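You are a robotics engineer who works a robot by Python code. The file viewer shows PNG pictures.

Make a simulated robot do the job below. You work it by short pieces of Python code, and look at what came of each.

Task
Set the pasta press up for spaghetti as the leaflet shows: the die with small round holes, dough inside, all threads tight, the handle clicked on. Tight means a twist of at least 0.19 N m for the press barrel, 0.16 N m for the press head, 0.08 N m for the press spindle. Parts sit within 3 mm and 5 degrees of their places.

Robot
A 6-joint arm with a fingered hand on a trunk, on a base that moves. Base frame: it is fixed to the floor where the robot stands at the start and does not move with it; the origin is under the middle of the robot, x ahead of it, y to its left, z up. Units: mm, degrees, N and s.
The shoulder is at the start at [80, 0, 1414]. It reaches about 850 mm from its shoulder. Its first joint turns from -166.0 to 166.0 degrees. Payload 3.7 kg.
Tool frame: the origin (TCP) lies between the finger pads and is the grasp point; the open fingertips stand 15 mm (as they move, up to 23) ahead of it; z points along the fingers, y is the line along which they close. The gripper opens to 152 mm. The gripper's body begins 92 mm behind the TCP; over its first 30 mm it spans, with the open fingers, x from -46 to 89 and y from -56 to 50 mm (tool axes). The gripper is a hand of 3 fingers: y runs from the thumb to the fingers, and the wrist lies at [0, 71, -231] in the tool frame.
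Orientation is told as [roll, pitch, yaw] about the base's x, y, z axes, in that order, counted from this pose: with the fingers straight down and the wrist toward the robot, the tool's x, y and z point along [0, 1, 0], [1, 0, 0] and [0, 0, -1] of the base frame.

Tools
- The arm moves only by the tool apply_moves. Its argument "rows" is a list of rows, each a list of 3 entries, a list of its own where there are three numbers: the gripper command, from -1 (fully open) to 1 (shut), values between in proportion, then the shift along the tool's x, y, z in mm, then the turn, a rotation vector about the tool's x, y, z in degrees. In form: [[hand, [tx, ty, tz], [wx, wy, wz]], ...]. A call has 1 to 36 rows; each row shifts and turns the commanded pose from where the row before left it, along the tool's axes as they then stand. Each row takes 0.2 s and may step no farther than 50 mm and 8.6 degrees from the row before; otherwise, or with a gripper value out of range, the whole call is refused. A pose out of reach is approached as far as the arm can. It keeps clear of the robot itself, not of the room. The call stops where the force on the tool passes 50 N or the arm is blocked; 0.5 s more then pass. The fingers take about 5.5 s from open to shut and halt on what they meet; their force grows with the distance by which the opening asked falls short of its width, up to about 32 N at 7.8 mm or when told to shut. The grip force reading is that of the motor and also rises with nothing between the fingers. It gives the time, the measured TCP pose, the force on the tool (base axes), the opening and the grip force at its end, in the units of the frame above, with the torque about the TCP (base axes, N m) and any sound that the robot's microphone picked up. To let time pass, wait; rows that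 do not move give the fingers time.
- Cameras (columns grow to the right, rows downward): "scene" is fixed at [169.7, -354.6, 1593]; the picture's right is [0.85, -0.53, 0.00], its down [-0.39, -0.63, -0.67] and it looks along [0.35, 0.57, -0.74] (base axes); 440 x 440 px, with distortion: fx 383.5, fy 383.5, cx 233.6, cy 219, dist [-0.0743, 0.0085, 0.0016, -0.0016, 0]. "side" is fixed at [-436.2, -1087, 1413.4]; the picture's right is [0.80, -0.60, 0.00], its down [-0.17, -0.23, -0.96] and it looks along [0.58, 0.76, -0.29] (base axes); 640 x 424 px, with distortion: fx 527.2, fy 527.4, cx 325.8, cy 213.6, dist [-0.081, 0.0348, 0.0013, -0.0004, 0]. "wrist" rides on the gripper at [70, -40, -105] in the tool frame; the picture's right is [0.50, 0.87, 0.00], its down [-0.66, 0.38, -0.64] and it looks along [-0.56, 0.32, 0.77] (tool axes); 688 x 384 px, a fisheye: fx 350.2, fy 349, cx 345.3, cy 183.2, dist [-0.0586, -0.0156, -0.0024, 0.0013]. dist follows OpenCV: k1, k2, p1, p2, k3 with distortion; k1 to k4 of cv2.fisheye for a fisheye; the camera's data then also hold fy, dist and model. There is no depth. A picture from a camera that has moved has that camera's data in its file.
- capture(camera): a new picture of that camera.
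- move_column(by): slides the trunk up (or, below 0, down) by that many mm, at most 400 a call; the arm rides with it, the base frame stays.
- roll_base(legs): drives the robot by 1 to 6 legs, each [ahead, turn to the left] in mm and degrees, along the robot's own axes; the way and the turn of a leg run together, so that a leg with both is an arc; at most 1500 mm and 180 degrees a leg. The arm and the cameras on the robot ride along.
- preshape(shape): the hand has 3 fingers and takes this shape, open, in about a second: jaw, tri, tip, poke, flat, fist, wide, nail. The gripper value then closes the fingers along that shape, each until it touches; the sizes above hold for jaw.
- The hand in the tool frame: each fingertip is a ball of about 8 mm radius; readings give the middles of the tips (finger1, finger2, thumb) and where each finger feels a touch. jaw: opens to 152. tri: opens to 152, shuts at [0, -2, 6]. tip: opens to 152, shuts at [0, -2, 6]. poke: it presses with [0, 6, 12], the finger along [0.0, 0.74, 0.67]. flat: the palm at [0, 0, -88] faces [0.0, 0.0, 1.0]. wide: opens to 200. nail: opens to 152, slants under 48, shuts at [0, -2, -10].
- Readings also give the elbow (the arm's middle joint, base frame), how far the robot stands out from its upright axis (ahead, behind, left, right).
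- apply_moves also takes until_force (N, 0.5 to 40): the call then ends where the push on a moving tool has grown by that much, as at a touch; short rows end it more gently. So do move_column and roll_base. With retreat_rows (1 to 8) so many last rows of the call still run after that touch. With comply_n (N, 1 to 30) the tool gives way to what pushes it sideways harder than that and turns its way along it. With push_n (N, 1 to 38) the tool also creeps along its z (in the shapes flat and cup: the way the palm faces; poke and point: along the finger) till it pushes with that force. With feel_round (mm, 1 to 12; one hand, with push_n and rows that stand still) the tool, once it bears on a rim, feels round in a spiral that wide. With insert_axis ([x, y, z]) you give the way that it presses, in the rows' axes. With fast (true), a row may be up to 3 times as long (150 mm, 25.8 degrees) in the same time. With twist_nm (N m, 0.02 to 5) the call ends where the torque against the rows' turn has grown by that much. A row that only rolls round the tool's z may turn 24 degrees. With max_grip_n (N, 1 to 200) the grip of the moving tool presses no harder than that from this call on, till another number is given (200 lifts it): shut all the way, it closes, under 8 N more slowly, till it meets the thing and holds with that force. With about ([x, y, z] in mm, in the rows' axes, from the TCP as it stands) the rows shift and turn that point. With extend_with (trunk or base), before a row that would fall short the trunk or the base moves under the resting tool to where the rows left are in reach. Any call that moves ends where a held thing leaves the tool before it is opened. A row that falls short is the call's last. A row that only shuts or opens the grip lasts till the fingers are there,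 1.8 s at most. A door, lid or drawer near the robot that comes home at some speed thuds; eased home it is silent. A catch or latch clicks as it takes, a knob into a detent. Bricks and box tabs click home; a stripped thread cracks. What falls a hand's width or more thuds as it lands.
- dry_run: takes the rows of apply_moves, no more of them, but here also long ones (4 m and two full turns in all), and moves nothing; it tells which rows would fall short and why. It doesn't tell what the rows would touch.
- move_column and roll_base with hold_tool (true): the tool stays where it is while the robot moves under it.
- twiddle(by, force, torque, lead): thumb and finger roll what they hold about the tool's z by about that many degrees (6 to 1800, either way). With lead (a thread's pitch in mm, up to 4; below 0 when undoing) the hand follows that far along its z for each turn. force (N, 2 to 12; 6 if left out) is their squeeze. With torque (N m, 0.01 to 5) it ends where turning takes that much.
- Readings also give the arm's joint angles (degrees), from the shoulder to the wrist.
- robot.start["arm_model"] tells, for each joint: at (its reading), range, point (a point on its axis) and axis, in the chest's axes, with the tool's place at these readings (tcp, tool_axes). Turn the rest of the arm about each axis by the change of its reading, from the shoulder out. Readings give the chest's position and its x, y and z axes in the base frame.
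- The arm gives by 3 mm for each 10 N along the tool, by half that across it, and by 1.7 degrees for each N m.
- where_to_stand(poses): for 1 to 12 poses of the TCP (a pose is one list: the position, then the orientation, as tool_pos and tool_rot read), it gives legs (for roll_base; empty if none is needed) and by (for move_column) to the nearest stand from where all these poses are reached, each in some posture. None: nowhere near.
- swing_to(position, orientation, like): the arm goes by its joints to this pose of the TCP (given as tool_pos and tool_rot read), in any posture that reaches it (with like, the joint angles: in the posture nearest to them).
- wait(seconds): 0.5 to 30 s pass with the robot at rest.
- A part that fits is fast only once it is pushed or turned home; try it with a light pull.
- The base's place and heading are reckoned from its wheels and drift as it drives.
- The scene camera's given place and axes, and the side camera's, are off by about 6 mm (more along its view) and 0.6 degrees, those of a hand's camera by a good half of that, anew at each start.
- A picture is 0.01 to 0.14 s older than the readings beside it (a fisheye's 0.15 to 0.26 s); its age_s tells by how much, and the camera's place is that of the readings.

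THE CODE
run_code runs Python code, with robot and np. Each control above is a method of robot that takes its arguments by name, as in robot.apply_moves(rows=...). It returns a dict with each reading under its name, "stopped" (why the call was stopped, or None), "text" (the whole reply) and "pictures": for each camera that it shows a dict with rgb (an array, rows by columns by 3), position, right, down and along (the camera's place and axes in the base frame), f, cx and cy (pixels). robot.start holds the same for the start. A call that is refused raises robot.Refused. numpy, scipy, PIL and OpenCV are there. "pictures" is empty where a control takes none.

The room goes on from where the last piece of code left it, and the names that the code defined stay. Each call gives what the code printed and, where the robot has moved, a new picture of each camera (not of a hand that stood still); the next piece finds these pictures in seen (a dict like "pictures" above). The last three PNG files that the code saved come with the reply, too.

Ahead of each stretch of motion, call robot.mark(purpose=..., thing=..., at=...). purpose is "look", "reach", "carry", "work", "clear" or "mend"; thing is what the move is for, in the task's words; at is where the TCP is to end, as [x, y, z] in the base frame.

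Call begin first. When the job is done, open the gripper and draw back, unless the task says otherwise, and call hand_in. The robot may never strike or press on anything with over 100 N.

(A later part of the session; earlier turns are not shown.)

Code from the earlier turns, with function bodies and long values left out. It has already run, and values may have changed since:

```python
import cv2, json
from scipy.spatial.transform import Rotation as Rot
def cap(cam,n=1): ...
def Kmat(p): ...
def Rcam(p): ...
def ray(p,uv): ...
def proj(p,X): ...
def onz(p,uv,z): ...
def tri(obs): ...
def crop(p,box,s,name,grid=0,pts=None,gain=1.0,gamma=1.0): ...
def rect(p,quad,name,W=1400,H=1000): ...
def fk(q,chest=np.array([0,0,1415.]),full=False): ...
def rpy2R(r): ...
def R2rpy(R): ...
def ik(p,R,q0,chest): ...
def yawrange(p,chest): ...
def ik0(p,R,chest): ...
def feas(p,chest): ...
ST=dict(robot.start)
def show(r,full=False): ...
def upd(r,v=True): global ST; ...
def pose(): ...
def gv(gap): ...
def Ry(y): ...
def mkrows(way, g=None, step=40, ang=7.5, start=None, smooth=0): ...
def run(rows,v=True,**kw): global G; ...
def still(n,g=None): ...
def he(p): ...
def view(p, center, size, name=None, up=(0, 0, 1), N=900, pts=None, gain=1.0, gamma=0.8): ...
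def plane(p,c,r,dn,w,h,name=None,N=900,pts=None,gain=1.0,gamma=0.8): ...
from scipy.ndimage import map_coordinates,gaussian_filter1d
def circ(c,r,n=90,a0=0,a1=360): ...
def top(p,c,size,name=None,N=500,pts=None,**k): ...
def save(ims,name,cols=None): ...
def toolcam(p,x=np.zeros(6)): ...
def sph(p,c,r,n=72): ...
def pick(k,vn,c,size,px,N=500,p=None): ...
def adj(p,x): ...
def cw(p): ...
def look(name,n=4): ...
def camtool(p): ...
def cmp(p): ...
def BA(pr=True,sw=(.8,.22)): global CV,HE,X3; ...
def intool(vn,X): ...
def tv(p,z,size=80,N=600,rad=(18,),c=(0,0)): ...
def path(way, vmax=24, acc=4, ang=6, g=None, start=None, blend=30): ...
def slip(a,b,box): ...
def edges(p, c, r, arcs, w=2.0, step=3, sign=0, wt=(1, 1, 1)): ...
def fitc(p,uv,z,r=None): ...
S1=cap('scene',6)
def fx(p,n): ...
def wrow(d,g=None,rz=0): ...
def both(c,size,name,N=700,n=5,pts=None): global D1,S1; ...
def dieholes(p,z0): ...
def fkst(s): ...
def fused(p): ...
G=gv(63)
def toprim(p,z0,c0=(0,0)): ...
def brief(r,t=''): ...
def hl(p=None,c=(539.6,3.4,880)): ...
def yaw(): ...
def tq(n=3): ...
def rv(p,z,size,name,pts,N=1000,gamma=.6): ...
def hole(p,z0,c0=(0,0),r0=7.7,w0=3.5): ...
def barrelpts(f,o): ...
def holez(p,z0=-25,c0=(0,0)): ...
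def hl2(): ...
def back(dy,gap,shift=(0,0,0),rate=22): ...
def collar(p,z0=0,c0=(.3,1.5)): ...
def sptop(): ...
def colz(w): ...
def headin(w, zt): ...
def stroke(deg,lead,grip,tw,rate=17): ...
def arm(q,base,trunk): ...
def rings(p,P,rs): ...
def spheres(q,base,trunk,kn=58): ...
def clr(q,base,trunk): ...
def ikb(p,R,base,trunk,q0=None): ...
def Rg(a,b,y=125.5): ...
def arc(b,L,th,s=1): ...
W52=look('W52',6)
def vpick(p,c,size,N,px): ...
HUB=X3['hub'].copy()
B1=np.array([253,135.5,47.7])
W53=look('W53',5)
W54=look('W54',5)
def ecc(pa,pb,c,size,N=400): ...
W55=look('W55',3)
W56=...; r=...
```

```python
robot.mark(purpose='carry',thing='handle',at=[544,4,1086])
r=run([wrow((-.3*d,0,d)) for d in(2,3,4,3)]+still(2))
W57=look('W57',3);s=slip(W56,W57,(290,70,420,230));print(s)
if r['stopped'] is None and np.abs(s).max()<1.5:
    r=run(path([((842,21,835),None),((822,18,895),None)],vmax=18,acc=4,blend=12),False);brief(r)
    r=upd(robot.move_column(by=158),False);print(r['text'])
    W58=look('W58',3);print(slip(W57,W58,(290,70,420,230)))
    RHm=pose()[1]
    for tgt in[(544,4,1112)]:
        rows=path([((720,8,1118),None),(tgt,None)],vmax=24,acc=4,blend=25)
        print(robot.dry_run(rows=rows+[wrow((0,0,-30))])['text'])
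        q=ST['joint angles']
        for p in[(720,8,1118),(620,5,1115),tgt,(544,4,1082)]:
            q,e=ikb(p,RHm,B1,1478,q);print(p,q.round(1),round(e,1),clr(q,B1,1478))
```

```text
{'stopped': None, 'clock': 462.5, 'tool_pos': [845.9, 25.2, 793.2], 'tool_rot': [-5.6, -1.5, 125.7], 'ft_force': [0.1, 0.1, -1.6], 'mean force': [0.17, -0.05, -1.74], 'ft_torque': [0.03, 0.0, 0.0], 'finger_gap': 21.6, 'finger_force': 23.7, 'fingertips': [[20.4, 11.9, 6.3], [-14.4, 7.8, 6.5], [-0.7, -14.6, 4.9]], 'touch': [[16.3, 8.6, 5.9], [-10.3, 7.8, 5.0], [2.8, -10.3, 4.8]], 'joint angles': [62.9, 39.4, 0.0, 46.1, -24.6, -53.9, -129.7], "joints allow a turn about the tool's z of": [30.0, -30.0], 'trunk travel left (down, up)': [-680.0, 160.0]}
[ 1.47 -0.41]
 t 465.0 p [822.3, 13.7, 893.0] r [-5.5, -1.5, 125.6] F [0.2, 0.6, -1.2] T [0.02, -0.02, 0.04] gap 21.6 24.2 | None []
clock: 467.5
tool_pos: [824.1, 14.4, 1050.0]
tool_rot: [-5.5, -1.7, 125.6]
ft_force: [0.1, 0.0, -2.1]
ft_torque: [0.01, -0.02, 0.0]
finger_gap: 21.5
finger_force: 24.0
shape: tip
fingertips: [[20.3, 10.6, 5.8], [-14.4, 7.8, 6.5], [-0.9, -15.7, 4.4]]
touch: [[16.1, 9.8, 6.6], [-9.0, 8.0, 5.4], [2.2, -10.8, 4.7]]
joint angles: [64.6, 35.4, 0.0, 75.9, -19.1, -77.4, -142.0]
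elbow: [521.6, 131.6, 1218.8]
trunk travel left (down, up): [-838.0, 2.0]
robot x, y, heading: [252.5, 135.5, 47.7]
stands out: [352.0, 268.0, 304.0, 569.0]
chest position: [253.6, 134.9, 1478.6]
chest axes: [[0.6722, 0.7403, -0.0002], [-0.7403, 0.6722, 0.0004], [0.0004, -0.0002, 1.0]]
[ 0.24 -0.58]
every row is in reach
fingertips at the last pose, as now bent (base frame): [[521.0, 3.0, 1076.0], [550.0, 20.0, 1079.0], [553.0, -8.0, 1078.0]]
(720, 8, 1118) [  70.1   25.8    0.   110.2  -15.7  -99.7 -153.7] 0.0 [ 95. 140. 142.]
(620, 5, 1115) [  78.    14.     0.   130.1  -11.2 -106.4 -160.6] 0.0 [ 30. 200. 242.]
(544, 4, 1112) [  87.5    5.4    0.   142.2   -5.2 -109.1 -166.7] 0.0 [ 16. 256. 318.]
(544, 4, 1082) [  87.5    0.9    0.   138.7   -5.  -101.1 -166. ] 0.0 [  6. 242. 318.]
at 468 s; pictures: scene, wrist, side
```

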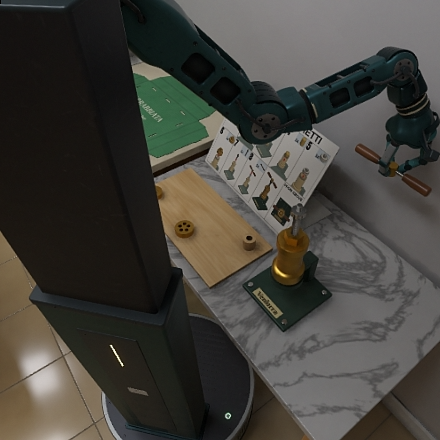

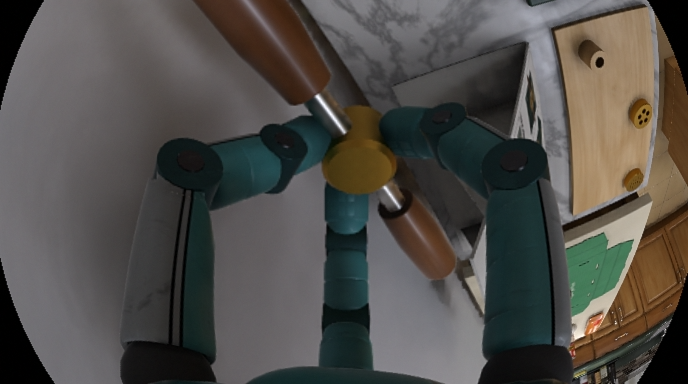

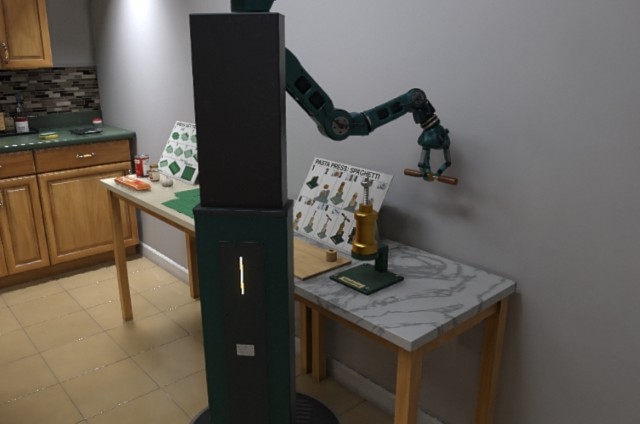

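```python
rows=path([((720,8,1120),None),((546,4.7,1120),None),((546,4.7,1111),None)],vmax=24,acc=4,blend=14)
print(robot.dry_run(rows=rows)['text'])
r=run(rows,False);print(r['text'])
W59=look('W59',5);cmp(W59)
t=camtool(W59)[0];hc=t+[-5,1.3,3.7]
sp=np.array([540,6,1083.])
P=np.r_[circ(hc,13),circ(hc-[0,0,22],13.8),circ(sp,5.5),circ(sp-[0,0,15],14.3),circ((540,6,974.5),33.4)]
view(cw(W59),sp,110,'a.png',N=1000,pts=P,gamma=.7)
both((540.3,4,1085),240,'c.png',N=900,n=8)
```

```text
every row is in reach
fingertips at the last pose, as now bent (base frame): [[523.0, 3.0, 1105.0], [552.0, 21.0, 1108.0], [555.0, -7.0, 1107.0]]
clock: 471.6
tool_pos: [546.1, 5.0, 1112.6]
tool_rot: [-5.6, -1.5, 125.7]
ft_force: [0.1, 0.4, -1.7]
ft_torque: [0.05, -0.04, 0.02]
finger_gap: 21.5
finger_force: 23.8
shape: tip
fingertips: [[20.3, 10.6, 5.8], [-14.6, 8.0, 5.7], [-0.9, -15.7, 4.4]]
touch: [[15.5, 8.9, 5.9], [-10.1, 8.5, 4.6], [2.4, -10.6, 5.0]]
joint angles: [86.8, 5.5, 0.0, 142.2, -5.6, -109.0, -166.3]
elbow: [359.7, 152.0, 1139.5]
joints allow a turn about the tool's z of: [20.0, 0.0]
trunk travel left (down, up): [-838.0, 2.0]
robot x, y, heading: [252.5, 135.5, 47.7]
stands out: [268.0, 268.0, 304.0, 369.0]
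chest position: [253.3, 134.9, 1478.7]
chest axes: [[0.6722, 0.7403, 0.0], [-0.7403, 0.6722, 0.0002], [0.0001, -0.0001, 1.0]]
read [ 546.1    5.  1112.6] [-5.6, -1.5, 125.7] cam [ 544.87    6.1  1112.57] [ -5.41  -1.38 125.69] fk [ 546.76    5.75 1112.86] [ -5.6   -1.43 125.68]
at 472 s; pictures: scene, wrist, side, a.png, c.png
```

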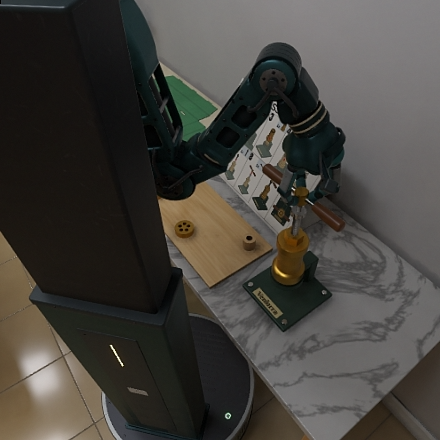

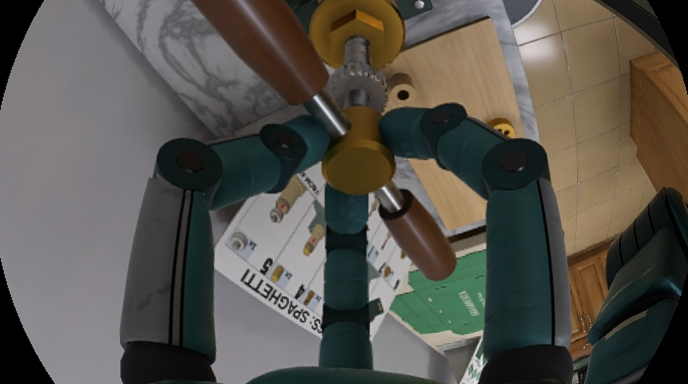

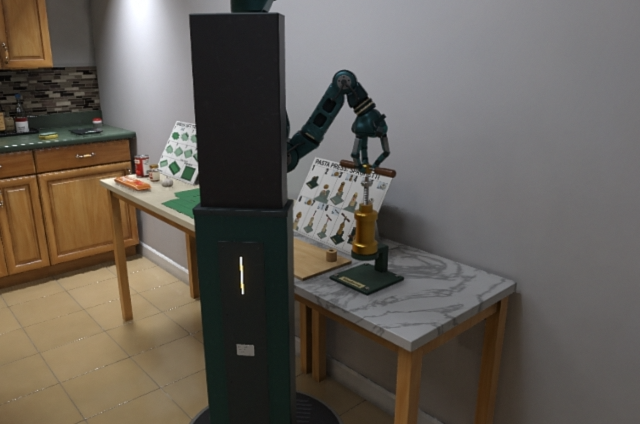

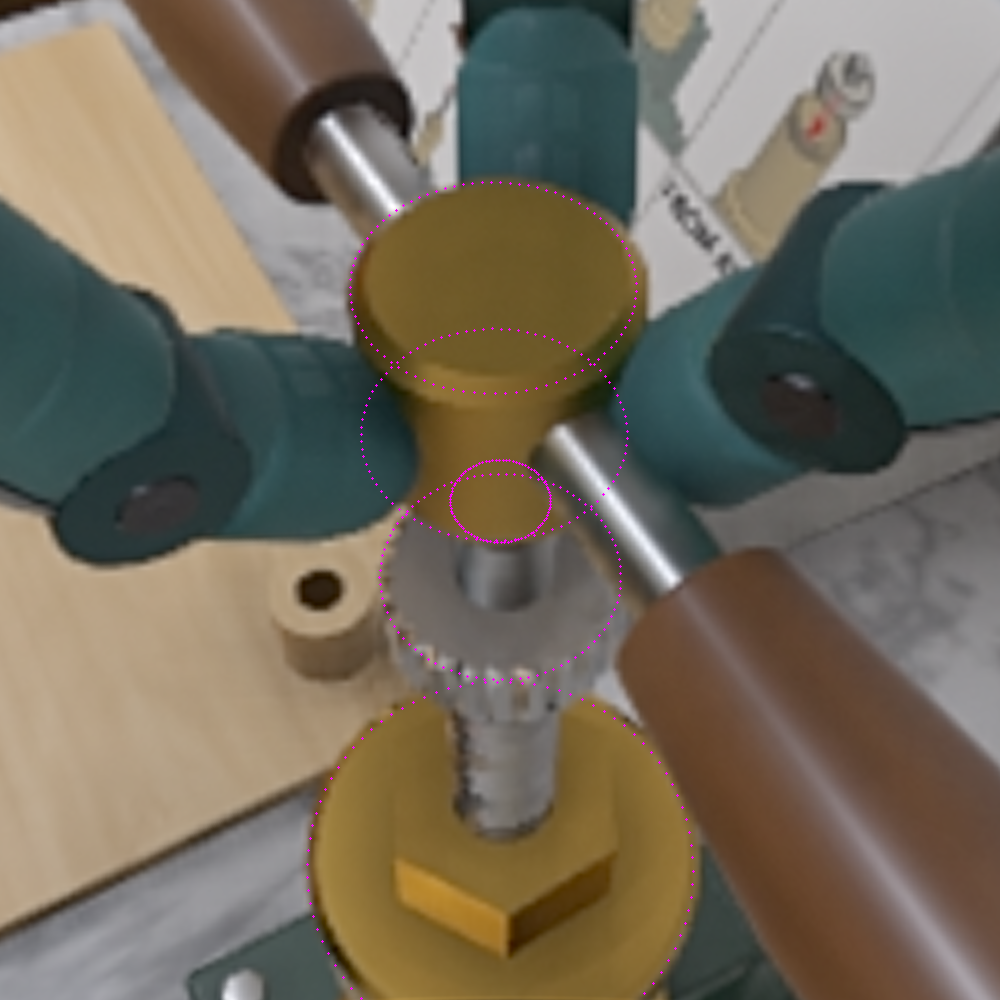

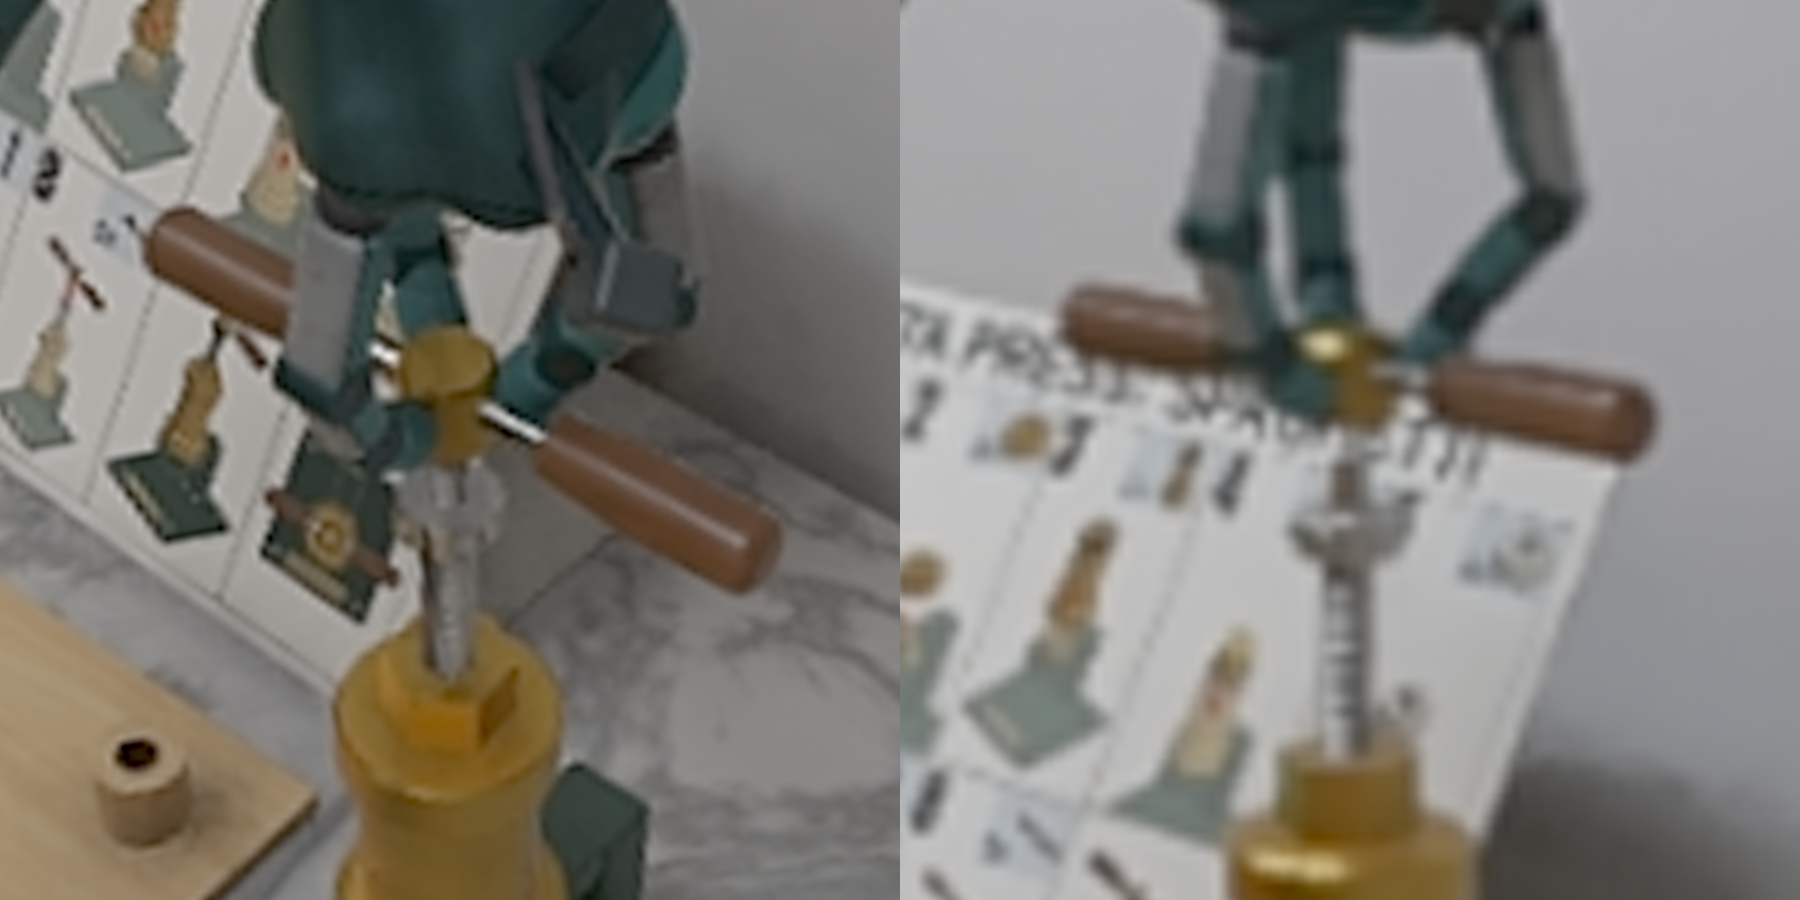

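```python
print(pose(), G)
both((540,6,1090),90,'b63.png',500,3)
```

```text
(array([ 546.1,    5. , 1112.6]), array([[-0.81, -0.58,  0.06],
       [-0.58,  0.81,  0.08],
       [-0.1 ,  0.03, -0.99]])) 1.0
at 472 s; pictures: b63.png
```

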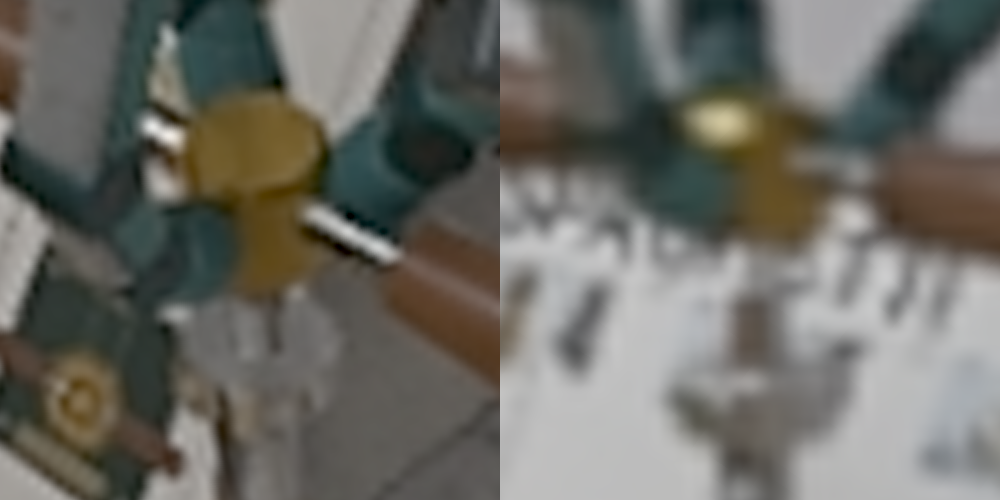

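```python
robot.mark(purpose='carry',thing='handle',at=[546,4.4,1087])
rows=[wrow((0.0,-0.35,-3)),wrow((0.0,-0.35,-3))]+[wrow((0,0,-2)) for _ in range(10)]
r=run(rows,False,until_force=3.5);print(r['text'])
W64=look('W64');print('slip',slip(W59,W64,(290,70,420,230)))
both((540,6,1085),90,'b64.png',500,3)
```

```text
clock: 474.7
tool_pos: [545.1, 3.3, 1088.9]
tool_rot: [-5.6, -1.4, 125.7]
ft_force: [-0.7, 0.0, -1.0]
ft_torque: [0.01, 0.03, -0.03]
finger_gap: 21.5
finger_force: 23.7
shape: tip
fingertips: [[19.1, 10.8, 5.0], [-15.2, 9.0, 6.0], [-0.9, -15.7, 4.4]]
touch: [[14.8, 9.3, 5.9], [-10.1, 7.6, 5.0], [0.8, -11.2, 5.2]]
joint angles: [87.1, 2.0, 0.0, 139.3, -5.3, -102.7, -165.9]
elbow: [341.9, 165.0, 1137.8]
joints allow a turn about the tool's z of: [30.0, 0.0]
trunk travel left (down, up): [-838.0, 2.0]
robot x, y, heading: [252.5, 135.5, 47.7]
stands out: [268.0, 268.0, 304.0, 370.0]
chest position: [253.2, 135.0, 1478.6]
chest axes: [[0.6722, 0.7403, 0.0], [-0.7403, 0.6722, 0.0001], [0.0001, -0.0001, 1.0]]
stopped in row 12: the force on the tool changed by as much as was asked; the commanded pose now lies on the row's line, as far along as the tool got
slip [-0.05  0.8 ]
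at 475 s; pictures: scene, wrist, side, b64.png
```

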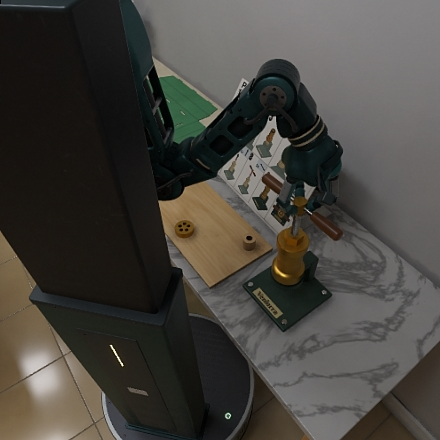

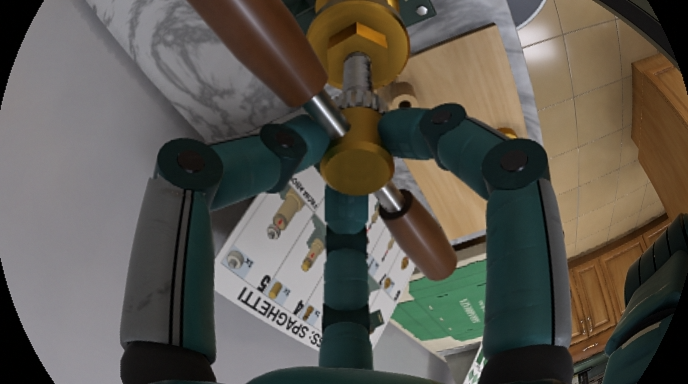

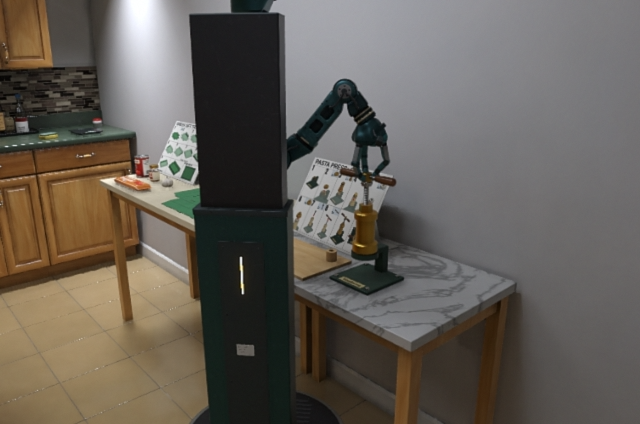

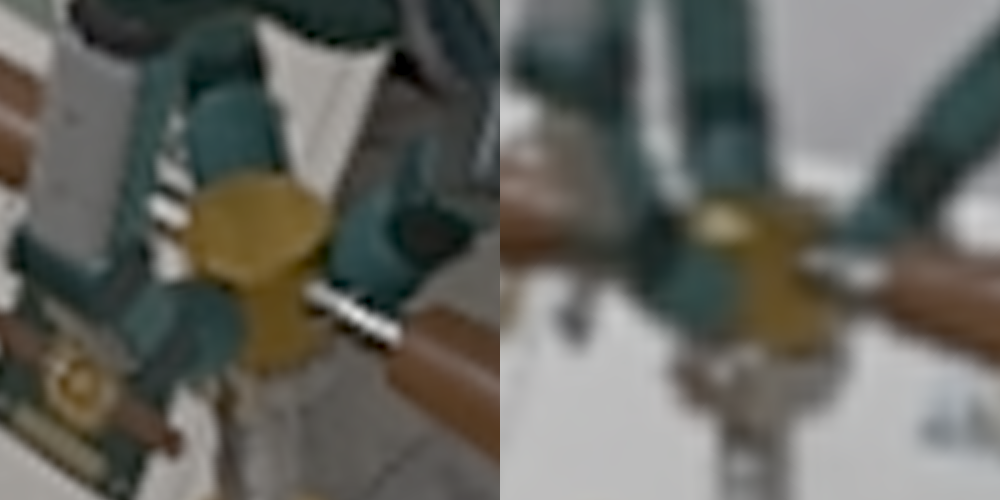

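```python
robot.mark(purpose='work',thing='handle',at=[545.5,4,1086])
ax=(pose()[1].T@np.array([0,0,-1.])).tolist()
r=run(still(10),False,push_n=14,insert_axis=ax,max_grip_n=32);print(r['text'])
W65=look('W65');print('slip',slip(W59,W65,(290,70,420,230)))
both((540,6,1085),90,'b65.png',500,3)
```

```text
clock: 477.2
tool_pos: [545.0, 4.4, 1086.7]
tool_rot: [-5.7, -1.3, 125.7]
ft_force: [0.2, 0.4, 12.1]
mean force: [-0.23, 0.62, 10.41]
ft_torque: [0.03, 0.1, 0.0]
finger_gap: 22.8
finger_force: 32.4
shape: tip
fingertips: [[19.1, 10.8, 5.0], [-15.1, 8.4, 6.2], [0.0, -15.3, 5.1]]
touch: [[15.1, 9.2, 4.8], [-9.4, 8.0, 5.5], [1.5, -10.8, 4.5]]
joint angles: [87.1, 1.6, 0.0, 138.8, -5.3, -101.6, -165.8]
elbow: [339.5, 166.1, 1138.1]
joints allow a turn about the tool's z of: [40.0, 0.0]
trunk travel left (down, up): [-838.0, 2.0]
robot x, y, heading: [252.5, 135.5, 47.7]
stands out: [268.0, 268.0, 304.0, 370.0]
chest position: [251.0, 135.5, 1478.0]
chest axes: [[0.6722, 0.7403, 0.0002], [-0.7403, 0.6722, -0.0009], [-0.0008, 0.0005, 1.0]]
heard: snap
slip [0.53 2.38]
at 477 s; pictures: scene, wrist, side, b65.png
```

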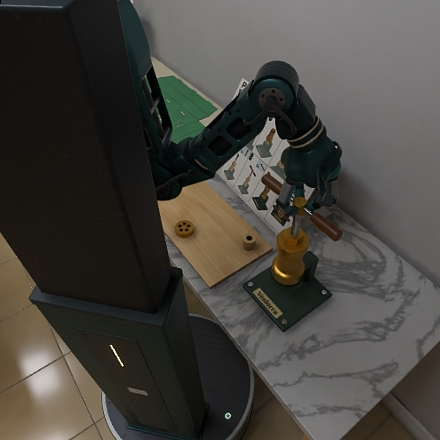

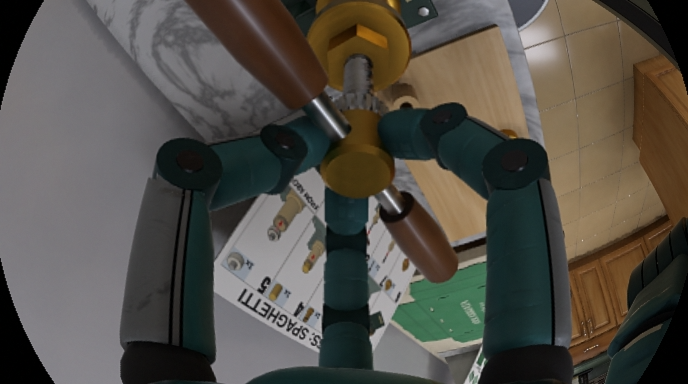

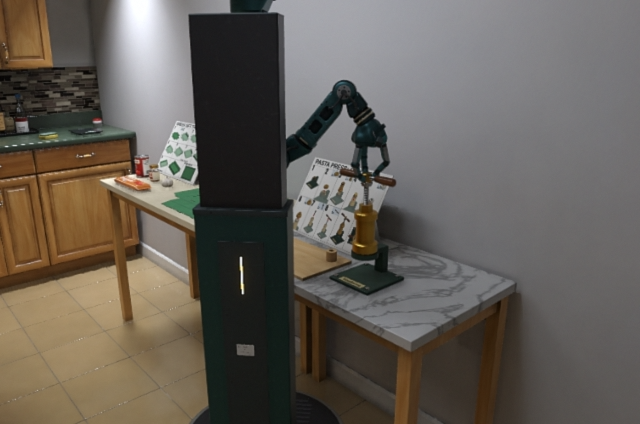

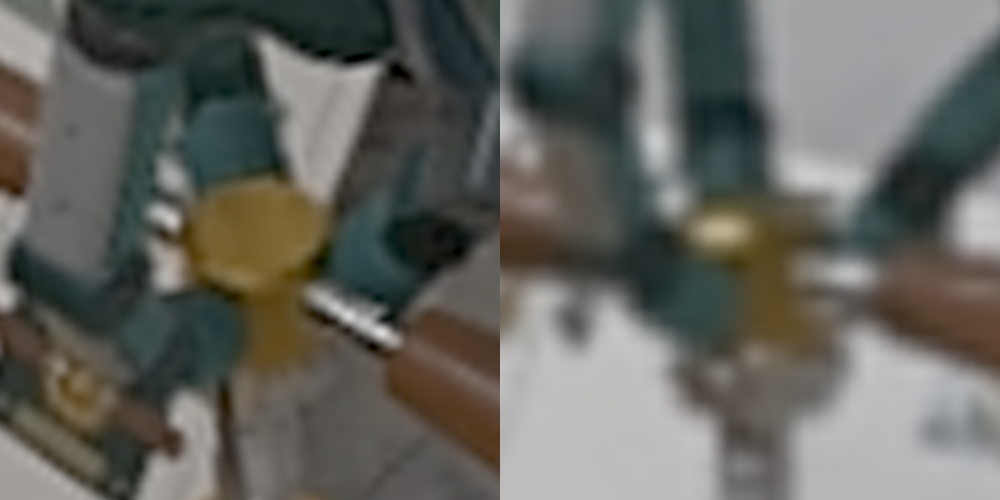

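```python
robot.mark(purpose='work',thing='handle',at=[545,4.4,1087.5])
r=run([wrow((0,0,1.2)) for _ in range(4)]+still(3),False);brief(r);print([l for l in r['text'].split('\n') if 'heard' in l])
for i in range(3):
    fz=r.get('mean force',r['ft_force'])[2]
    if fz<-3.8: break
    d=float(np.clip((fz+4.6)*0.3,0.3,1.2))
    r=run([wrow((0,0,d))]+still(3),False);brief(r,f'up {d:.1f}');print([l for l in r['text'].split('\n') if 'heard' in l])
W66=look('W66');print('slip',slip(W59,W66,(290,70,420,230)))
both((540,6,1085),90,'b66.png',500,3)
```

```text
t 479.1 p [544.9, 4.4, 1087.2] r [-5.4, -1.4, 125.5] F [0.57, 0.85, 4.99] T [0.03, 0.05, 0.0] gap 22.4 32.0 | None []
[]
up 1.2 t 480.4 p [546.5, 3.6, 1087.0] r [-5.3, -1.5, 125.5] F [1.21, -0.26, 1.33] T [0.02, 0.04, -0.01] gap 22.5 32.1 | None []
[]
up 1.2 t 481.7 p [546.4, 3.4, 1087.2] r [-5.3, -1.6, 125.5] F [2.99, 0.28, -1.68] T [0.01, 0.02, -0.04] gap 22.0 32.2 | None []
[]
up 0.9 t 483.0 p [546.4, 3.5, 1087.4] r [-5.3, -1.7, 125.6] F [2.97, 0.25, -3.93] T [-0.05, 0.01, -0.01] gap 22.1 32.2 | None []
[]
slip [0.07 1.34]
at 483 s; pictures: scene, wrist, side, b66.png
```

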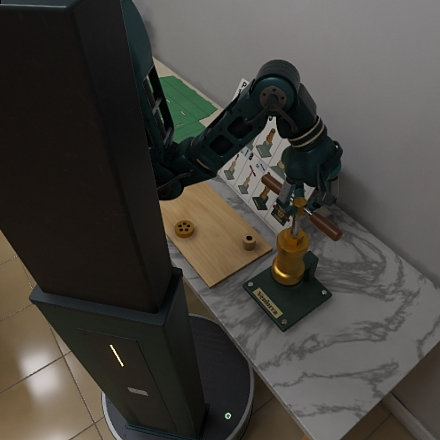

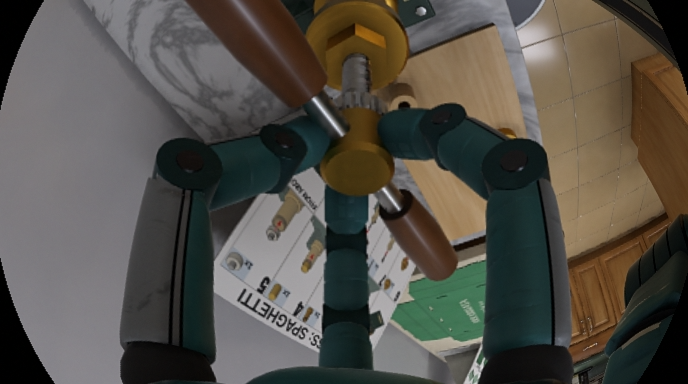

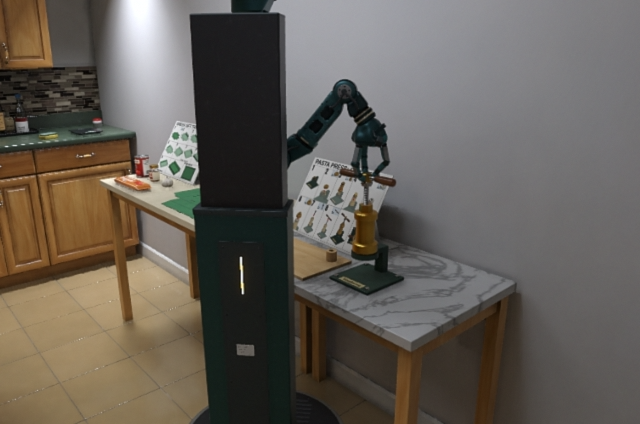

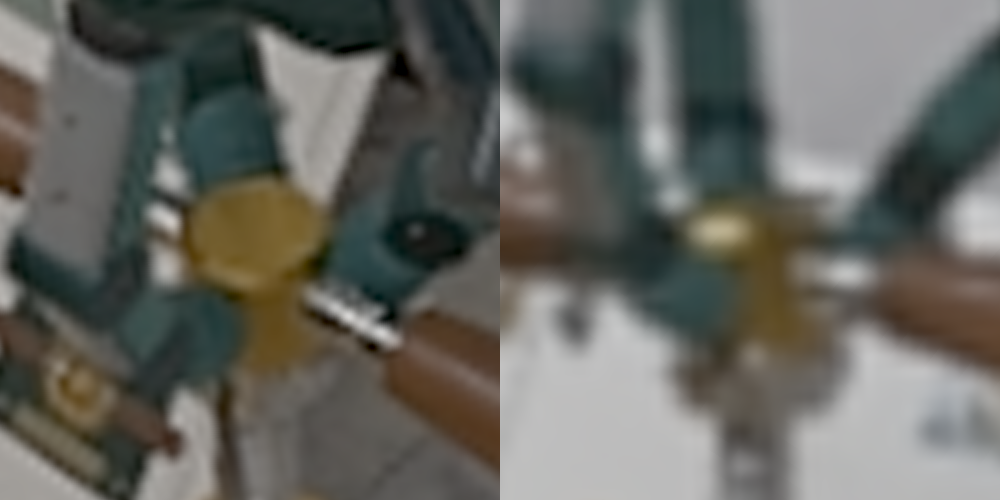

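```python
p0,R0=pose()
rows=path([(p0+[0,0,33],None),(np.array([680,0,1138.]),None)],g=gv(55))
print(len(rows));print(np.round(np.cumsum([R0@np.array(r_[1]) for r_ in rows],0)+p0,1))
print(robot.dry_run(rows=rows)['text'])
```

```text
12
[[ 546.4    3.1 1091.2]
 [ 546.4    2.  1098.7]
 [ 545.4   -0.8 1109.7]
 [ 539.3  -10.2 1119.3]
 [ 528.3  -25.3 1122.6]
 [ 514.8  -43.6 1124.3]
 [ 501.2  -61.8 1126. ]
 [ 489.9  -77.1 1127.5]
 [ 480.9  -89.3 1128.6]
 [ 474.1  -98.4 1129.4]
 [ 469.6 -104.5 1130. ]
 [ 467.3 -107.5 1130.3]]
would fall short: row 6, 7, 8, 9, 10, 11 (row 6: joint 6 at its end (1 is at the shoulder); short by 11.0 mm and 0.0 degrees; no clear posture reaches the last pose from here; it does with the base -100.0 mm ahead and 0.0 to the left; it does with the tool turned by [-15.0, 3.0, -1.0] degrees about the base axes; with extend_with the robot looks for a place from which the rows are in reach)
fingertips at the last pose, as now bent (base frame): [[444.0, -109.0, 1124.0], [474.0, -91.0, 1127.0], [475.0, -120.0, 1126.0]]
at 483 s; pictures: scene, wrist, side
```

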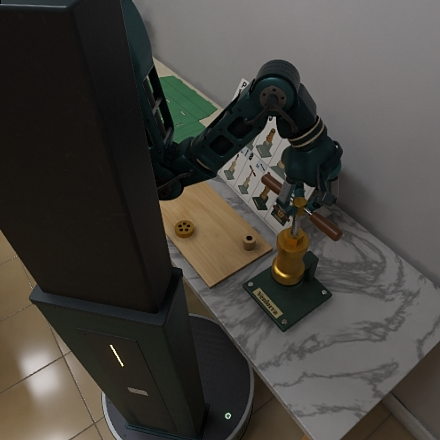

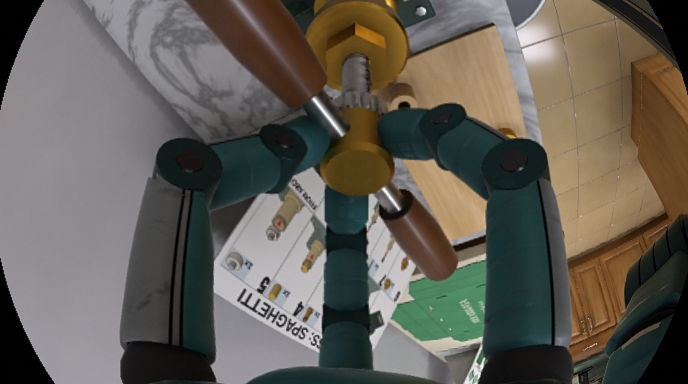

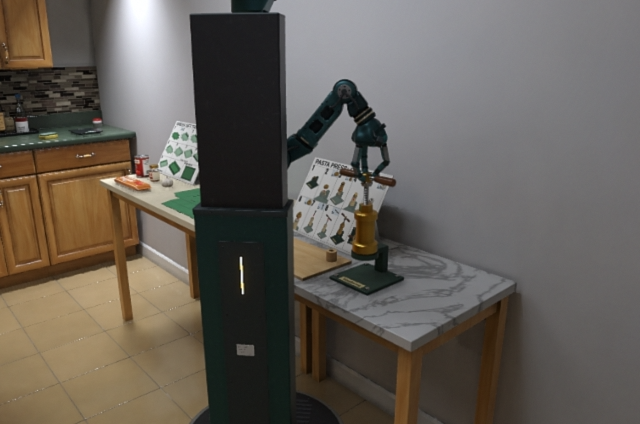

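```python
print(np.round(R0,3),p0)
for r_ in rows: print(np.round(r_[1],2),np.round(r_[2],2))
print('expected total',R0.T@(np.array([680,0,1138.])-p0),'got',np.sum([r_[1] for r_ in rows],0))
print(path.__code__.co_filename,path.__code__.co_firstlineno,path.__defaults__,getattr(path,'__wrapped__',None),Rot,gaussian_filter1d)
print(Rot.from_matrix(R0.T@R0).as_rotvec(),Rot.from_rotvec([0,0,0]).as_matrix())
rows2=path([(p0+[0,0,33],None),(np.array([680,0,1138.]),None)],g=gv(55))
print(np.sum([r_[1] for r_ in rows2],0))
```

```text
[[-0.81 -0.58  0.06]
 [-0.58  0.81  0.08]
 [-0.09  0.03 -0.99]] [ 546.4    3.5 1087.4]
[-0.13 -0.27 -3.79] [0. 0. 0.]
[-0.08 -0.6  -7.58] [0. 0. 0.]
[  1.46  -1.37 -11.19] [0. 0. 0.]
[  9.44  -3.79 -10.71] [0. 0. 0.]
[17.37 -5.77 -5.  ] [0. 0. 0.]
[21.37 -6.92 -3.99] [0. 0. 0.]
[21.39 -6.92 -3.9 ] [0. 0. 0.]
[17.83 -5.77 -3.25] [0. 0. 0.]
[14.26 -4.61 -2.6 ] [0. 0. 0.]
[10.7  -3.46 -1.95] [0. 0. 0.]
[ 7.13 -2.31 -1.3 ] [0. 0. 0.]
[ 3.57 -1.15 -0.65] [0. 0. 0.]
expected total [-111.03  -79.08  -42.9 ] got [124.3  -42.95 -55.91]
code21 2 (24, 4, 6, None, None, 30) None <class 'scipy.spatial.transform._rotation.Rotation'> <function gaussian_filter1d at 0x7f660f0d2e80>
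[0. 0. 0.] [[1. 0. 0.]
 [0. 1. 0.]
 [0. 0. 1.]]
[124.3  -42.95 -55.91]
at 483 s; pictures: none, as the robot has not moved
```

```python
R0=np.array([[0,1,0],[1,0,0],[0,0,-1.]])
pe,Re=pose();print(pe,np.round(Re,3))
rows_up=path([(pe+[0,0,34],None),(pe+[40,-1,42],None),(np.array([680,0,1140.]),None)],g=gv(55),blend=14)
print(len(rows_up));print(np.round(np.cumsum([Re@np.array(r_[1]) for r_ in rows_up],0)+pe,1))
print(robot.dry_run(rows=rows_up)['text'])
```

```text
[ 546.4    3.5 1087.4] [[-0.81 -0.58  0.06]
 [-0.58  0.81  0.08]
 [-0.09  0.03 -0.99]]
12
[[ 546.4    3.5 1091.3]
 [ 546.4    3.5 1099.2]
 [ 546.6    3.5 1111. ]
 [ 555.2    3.3 1122.8]
 [ 574.4    2.8 1127. ]
 [ 597.8    2.2 1130.7]
 [ 621.3    1.6 1133.3]
 [ 640.8    1.  1135.6]
 [ 656.5    0.6 1137.3]
 [ 668.3    0.3 1138.7]
 [ 676.1    0.1 1139.6]
 [ 680.    -0.  1140. ]]
every row is in reach
fingertips at the last pose, as now bent (base frame): [[657.0, -1.0, 1135.0], [686.0, 16.0, 1137.0], [688.0, -12.0, 1136.0]]
at 483 s; pictures: scene, wrist, side
```

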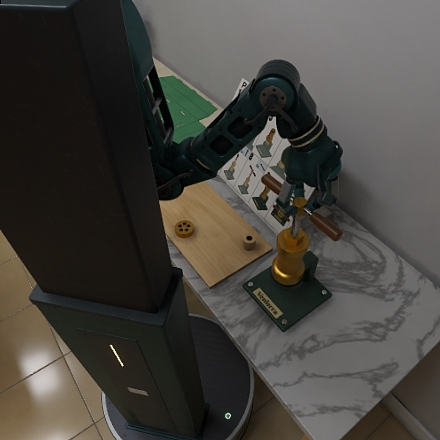

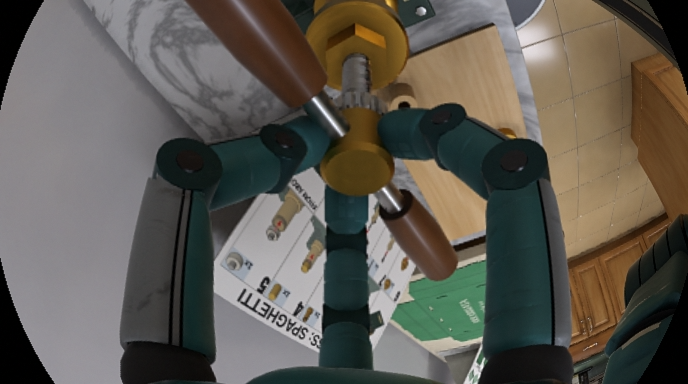

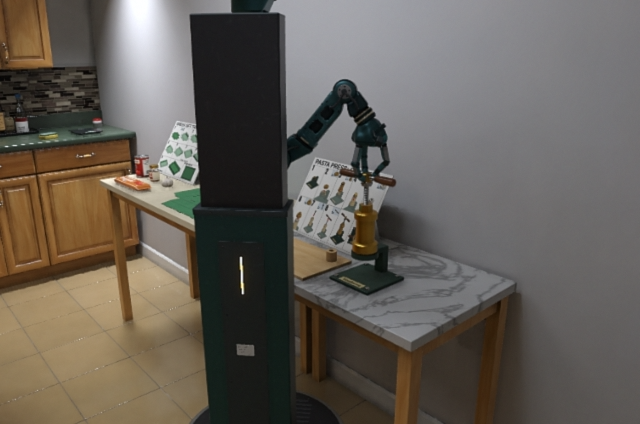

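```python
robot.mark(purpose='clear',thing='handle',at=[680,0,1140])
r=run(still(1,gv(55)),False);brief(r,'open');print(r['touch'],[l for l in r['text'].split('\n') if 'heard' in l])
if r['finger_gap']>40 and r['stopped'] is None:
    rr=[list(x) for x in rows_up]
    for x in rr[5:]: x[0]=gv(90)
    r=run(rr,False);print(r['text'])
W68=look('W68')
both((540,6,1000),300,'b68.png',800,5)
both((540,6,1080),160,'b68z.png',700,5)
```

```text
open t 485.3 p [544.0, 4.2, 1086.8] r [-5.4, -1.5, 125.6] F [1.0, -0.43, 0.25] T [0.02, 0.02, -0.02] gap 56.8 0.1 | None []
Traceback (most recent call last):
  File "code91", line 2, in <module>
    r=run(still(1,gv(55)),False);brief(r,'open');print(r['touch'],[l for l in r['text'].split('\n') if 'heard' in l])
                                                       ~^^^^^^^^^
KeyError: 'touch'
at 485 s; pictures: scene, wrist, side
```

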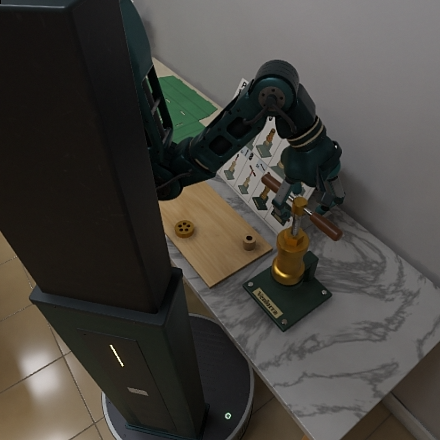

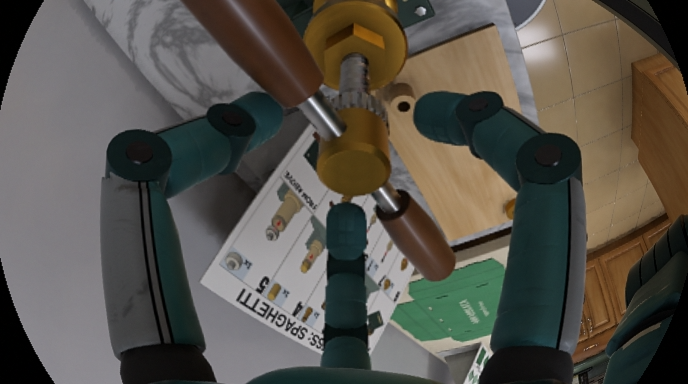

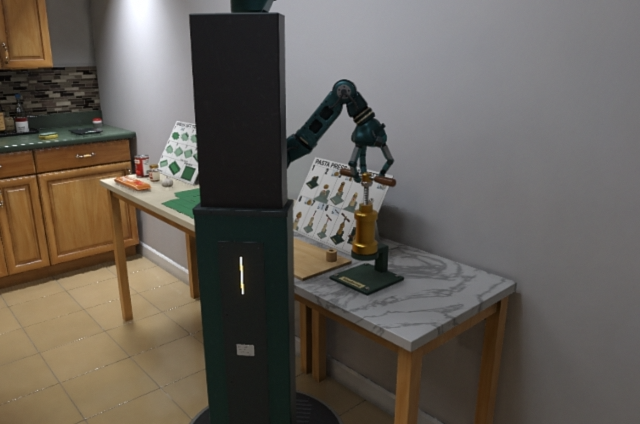

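```python
W69=look('W69',6);Wc=cw(W69)
both((540,6,1075),120,'b69.png',600,6)
u=np.array([np.cos(np.radians(95.3)),np.sin(np.radians(95.3)),0])
c=np.array([540.3,6.2,1080.])
pts=[c+u*t for t in np.arange(-80,81,8)]
save([view(Wc,(540,6,1070),70,N=600),top(Wc,c,200,N=600,pts=pts),top(S1,c,200,N=600,pts=pts)],'t69.png')
```

```text
at 485 s; pictures: b69.png, t69.png
```

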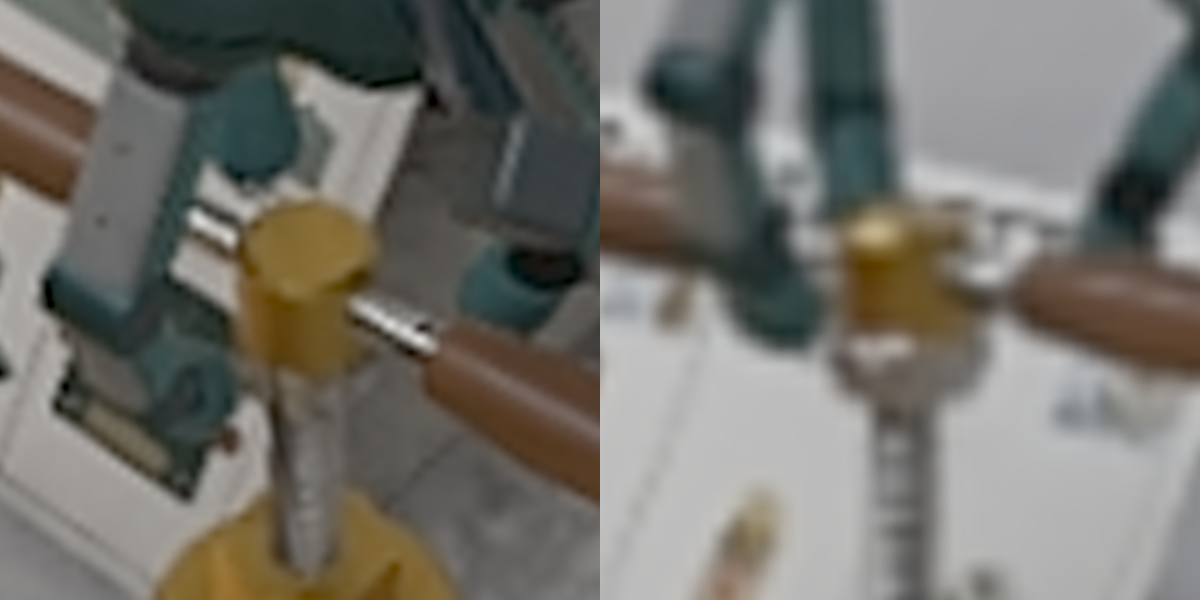

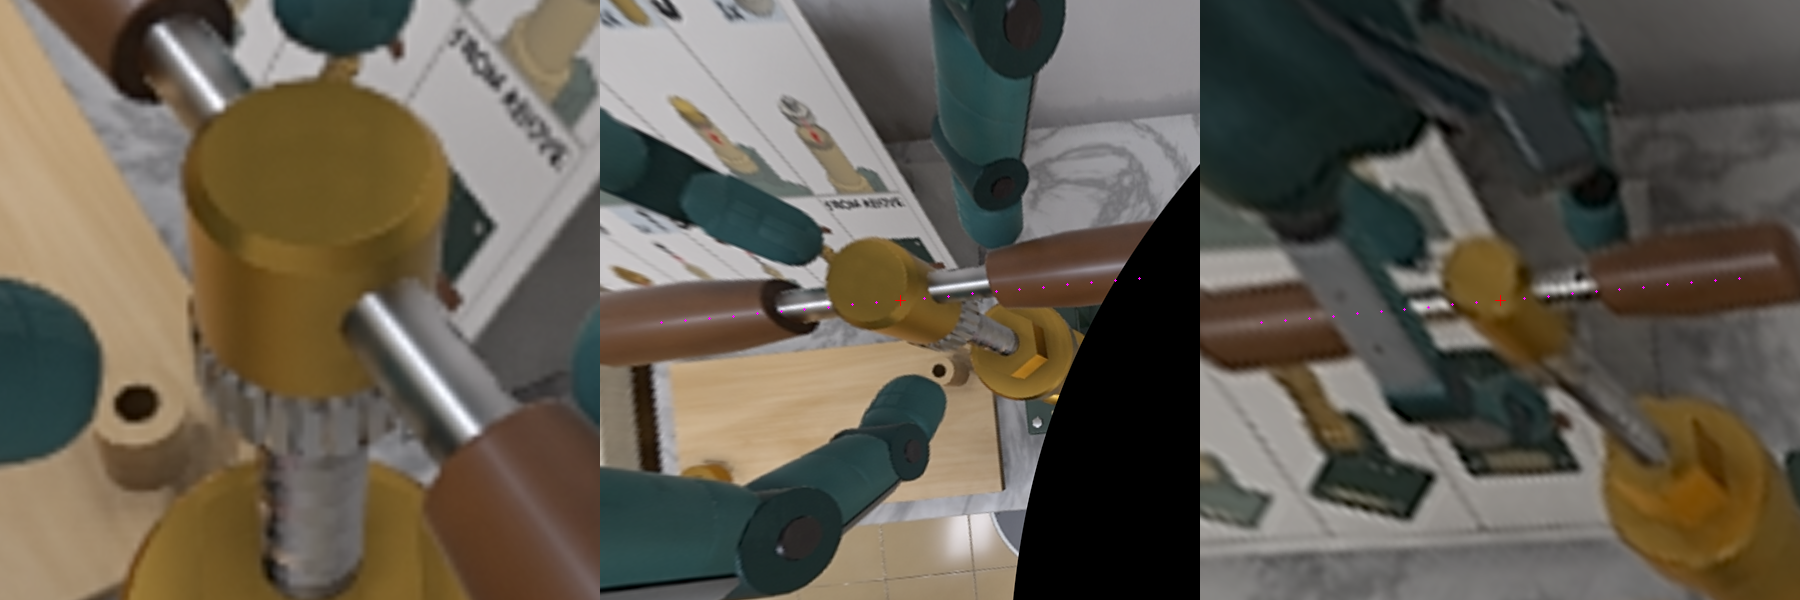

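```python
robot.mark(purpose='clear',thing='handle',at=[680,0,1140])
rr=[list(x) for x in rows_up]
for x in rr[5:]: x[0]=gv(90)
r=run(rr,False);print(r['text'])
W70=look('W70')
both((540,6,970),340,'b70.png',850,6)
```

```text
clock: 488.0
tool_pos: [679.0, 1.5, 1142.5]
tool_rot: [-5.3, -1.6, 125.5]
ft_force: [-0.7, 0.5, -0.1]
ft_torque: [-0.04, -0.01, -0.02]
finger_gap: 88.9
finger_force: 0.1
shape: tip
fingertips: [[45.8, 26.5, 6.2], [-45.8, 26.1, 6.0], [1.1, -52.8, 6.2]]
joint angles: [73.5, 24.3, 0.0, 120.0, -14.3, -107.2, -158.1]
elbow: [462.8, 121.1, 1179.5]
joints allow a turn about the tool's z of: [20.0, -20.0]
trunk travel left (down, up): [-838.0, 2.0]
robot x, y, heading: [252.5, 135.5, 47.7]
stands out: [268.0, 268.0, 304.0, 491.0]
chest position: [252.4, 135.9, 1477.8]
chest axes: [[0.6722, 0.7404, 0.0], [-0.7404, 0.6722, 0.0002], [0.0002, -0.0001, 1.0]]
at 488 s; pictures: scene, wrist, side, b70.png
```

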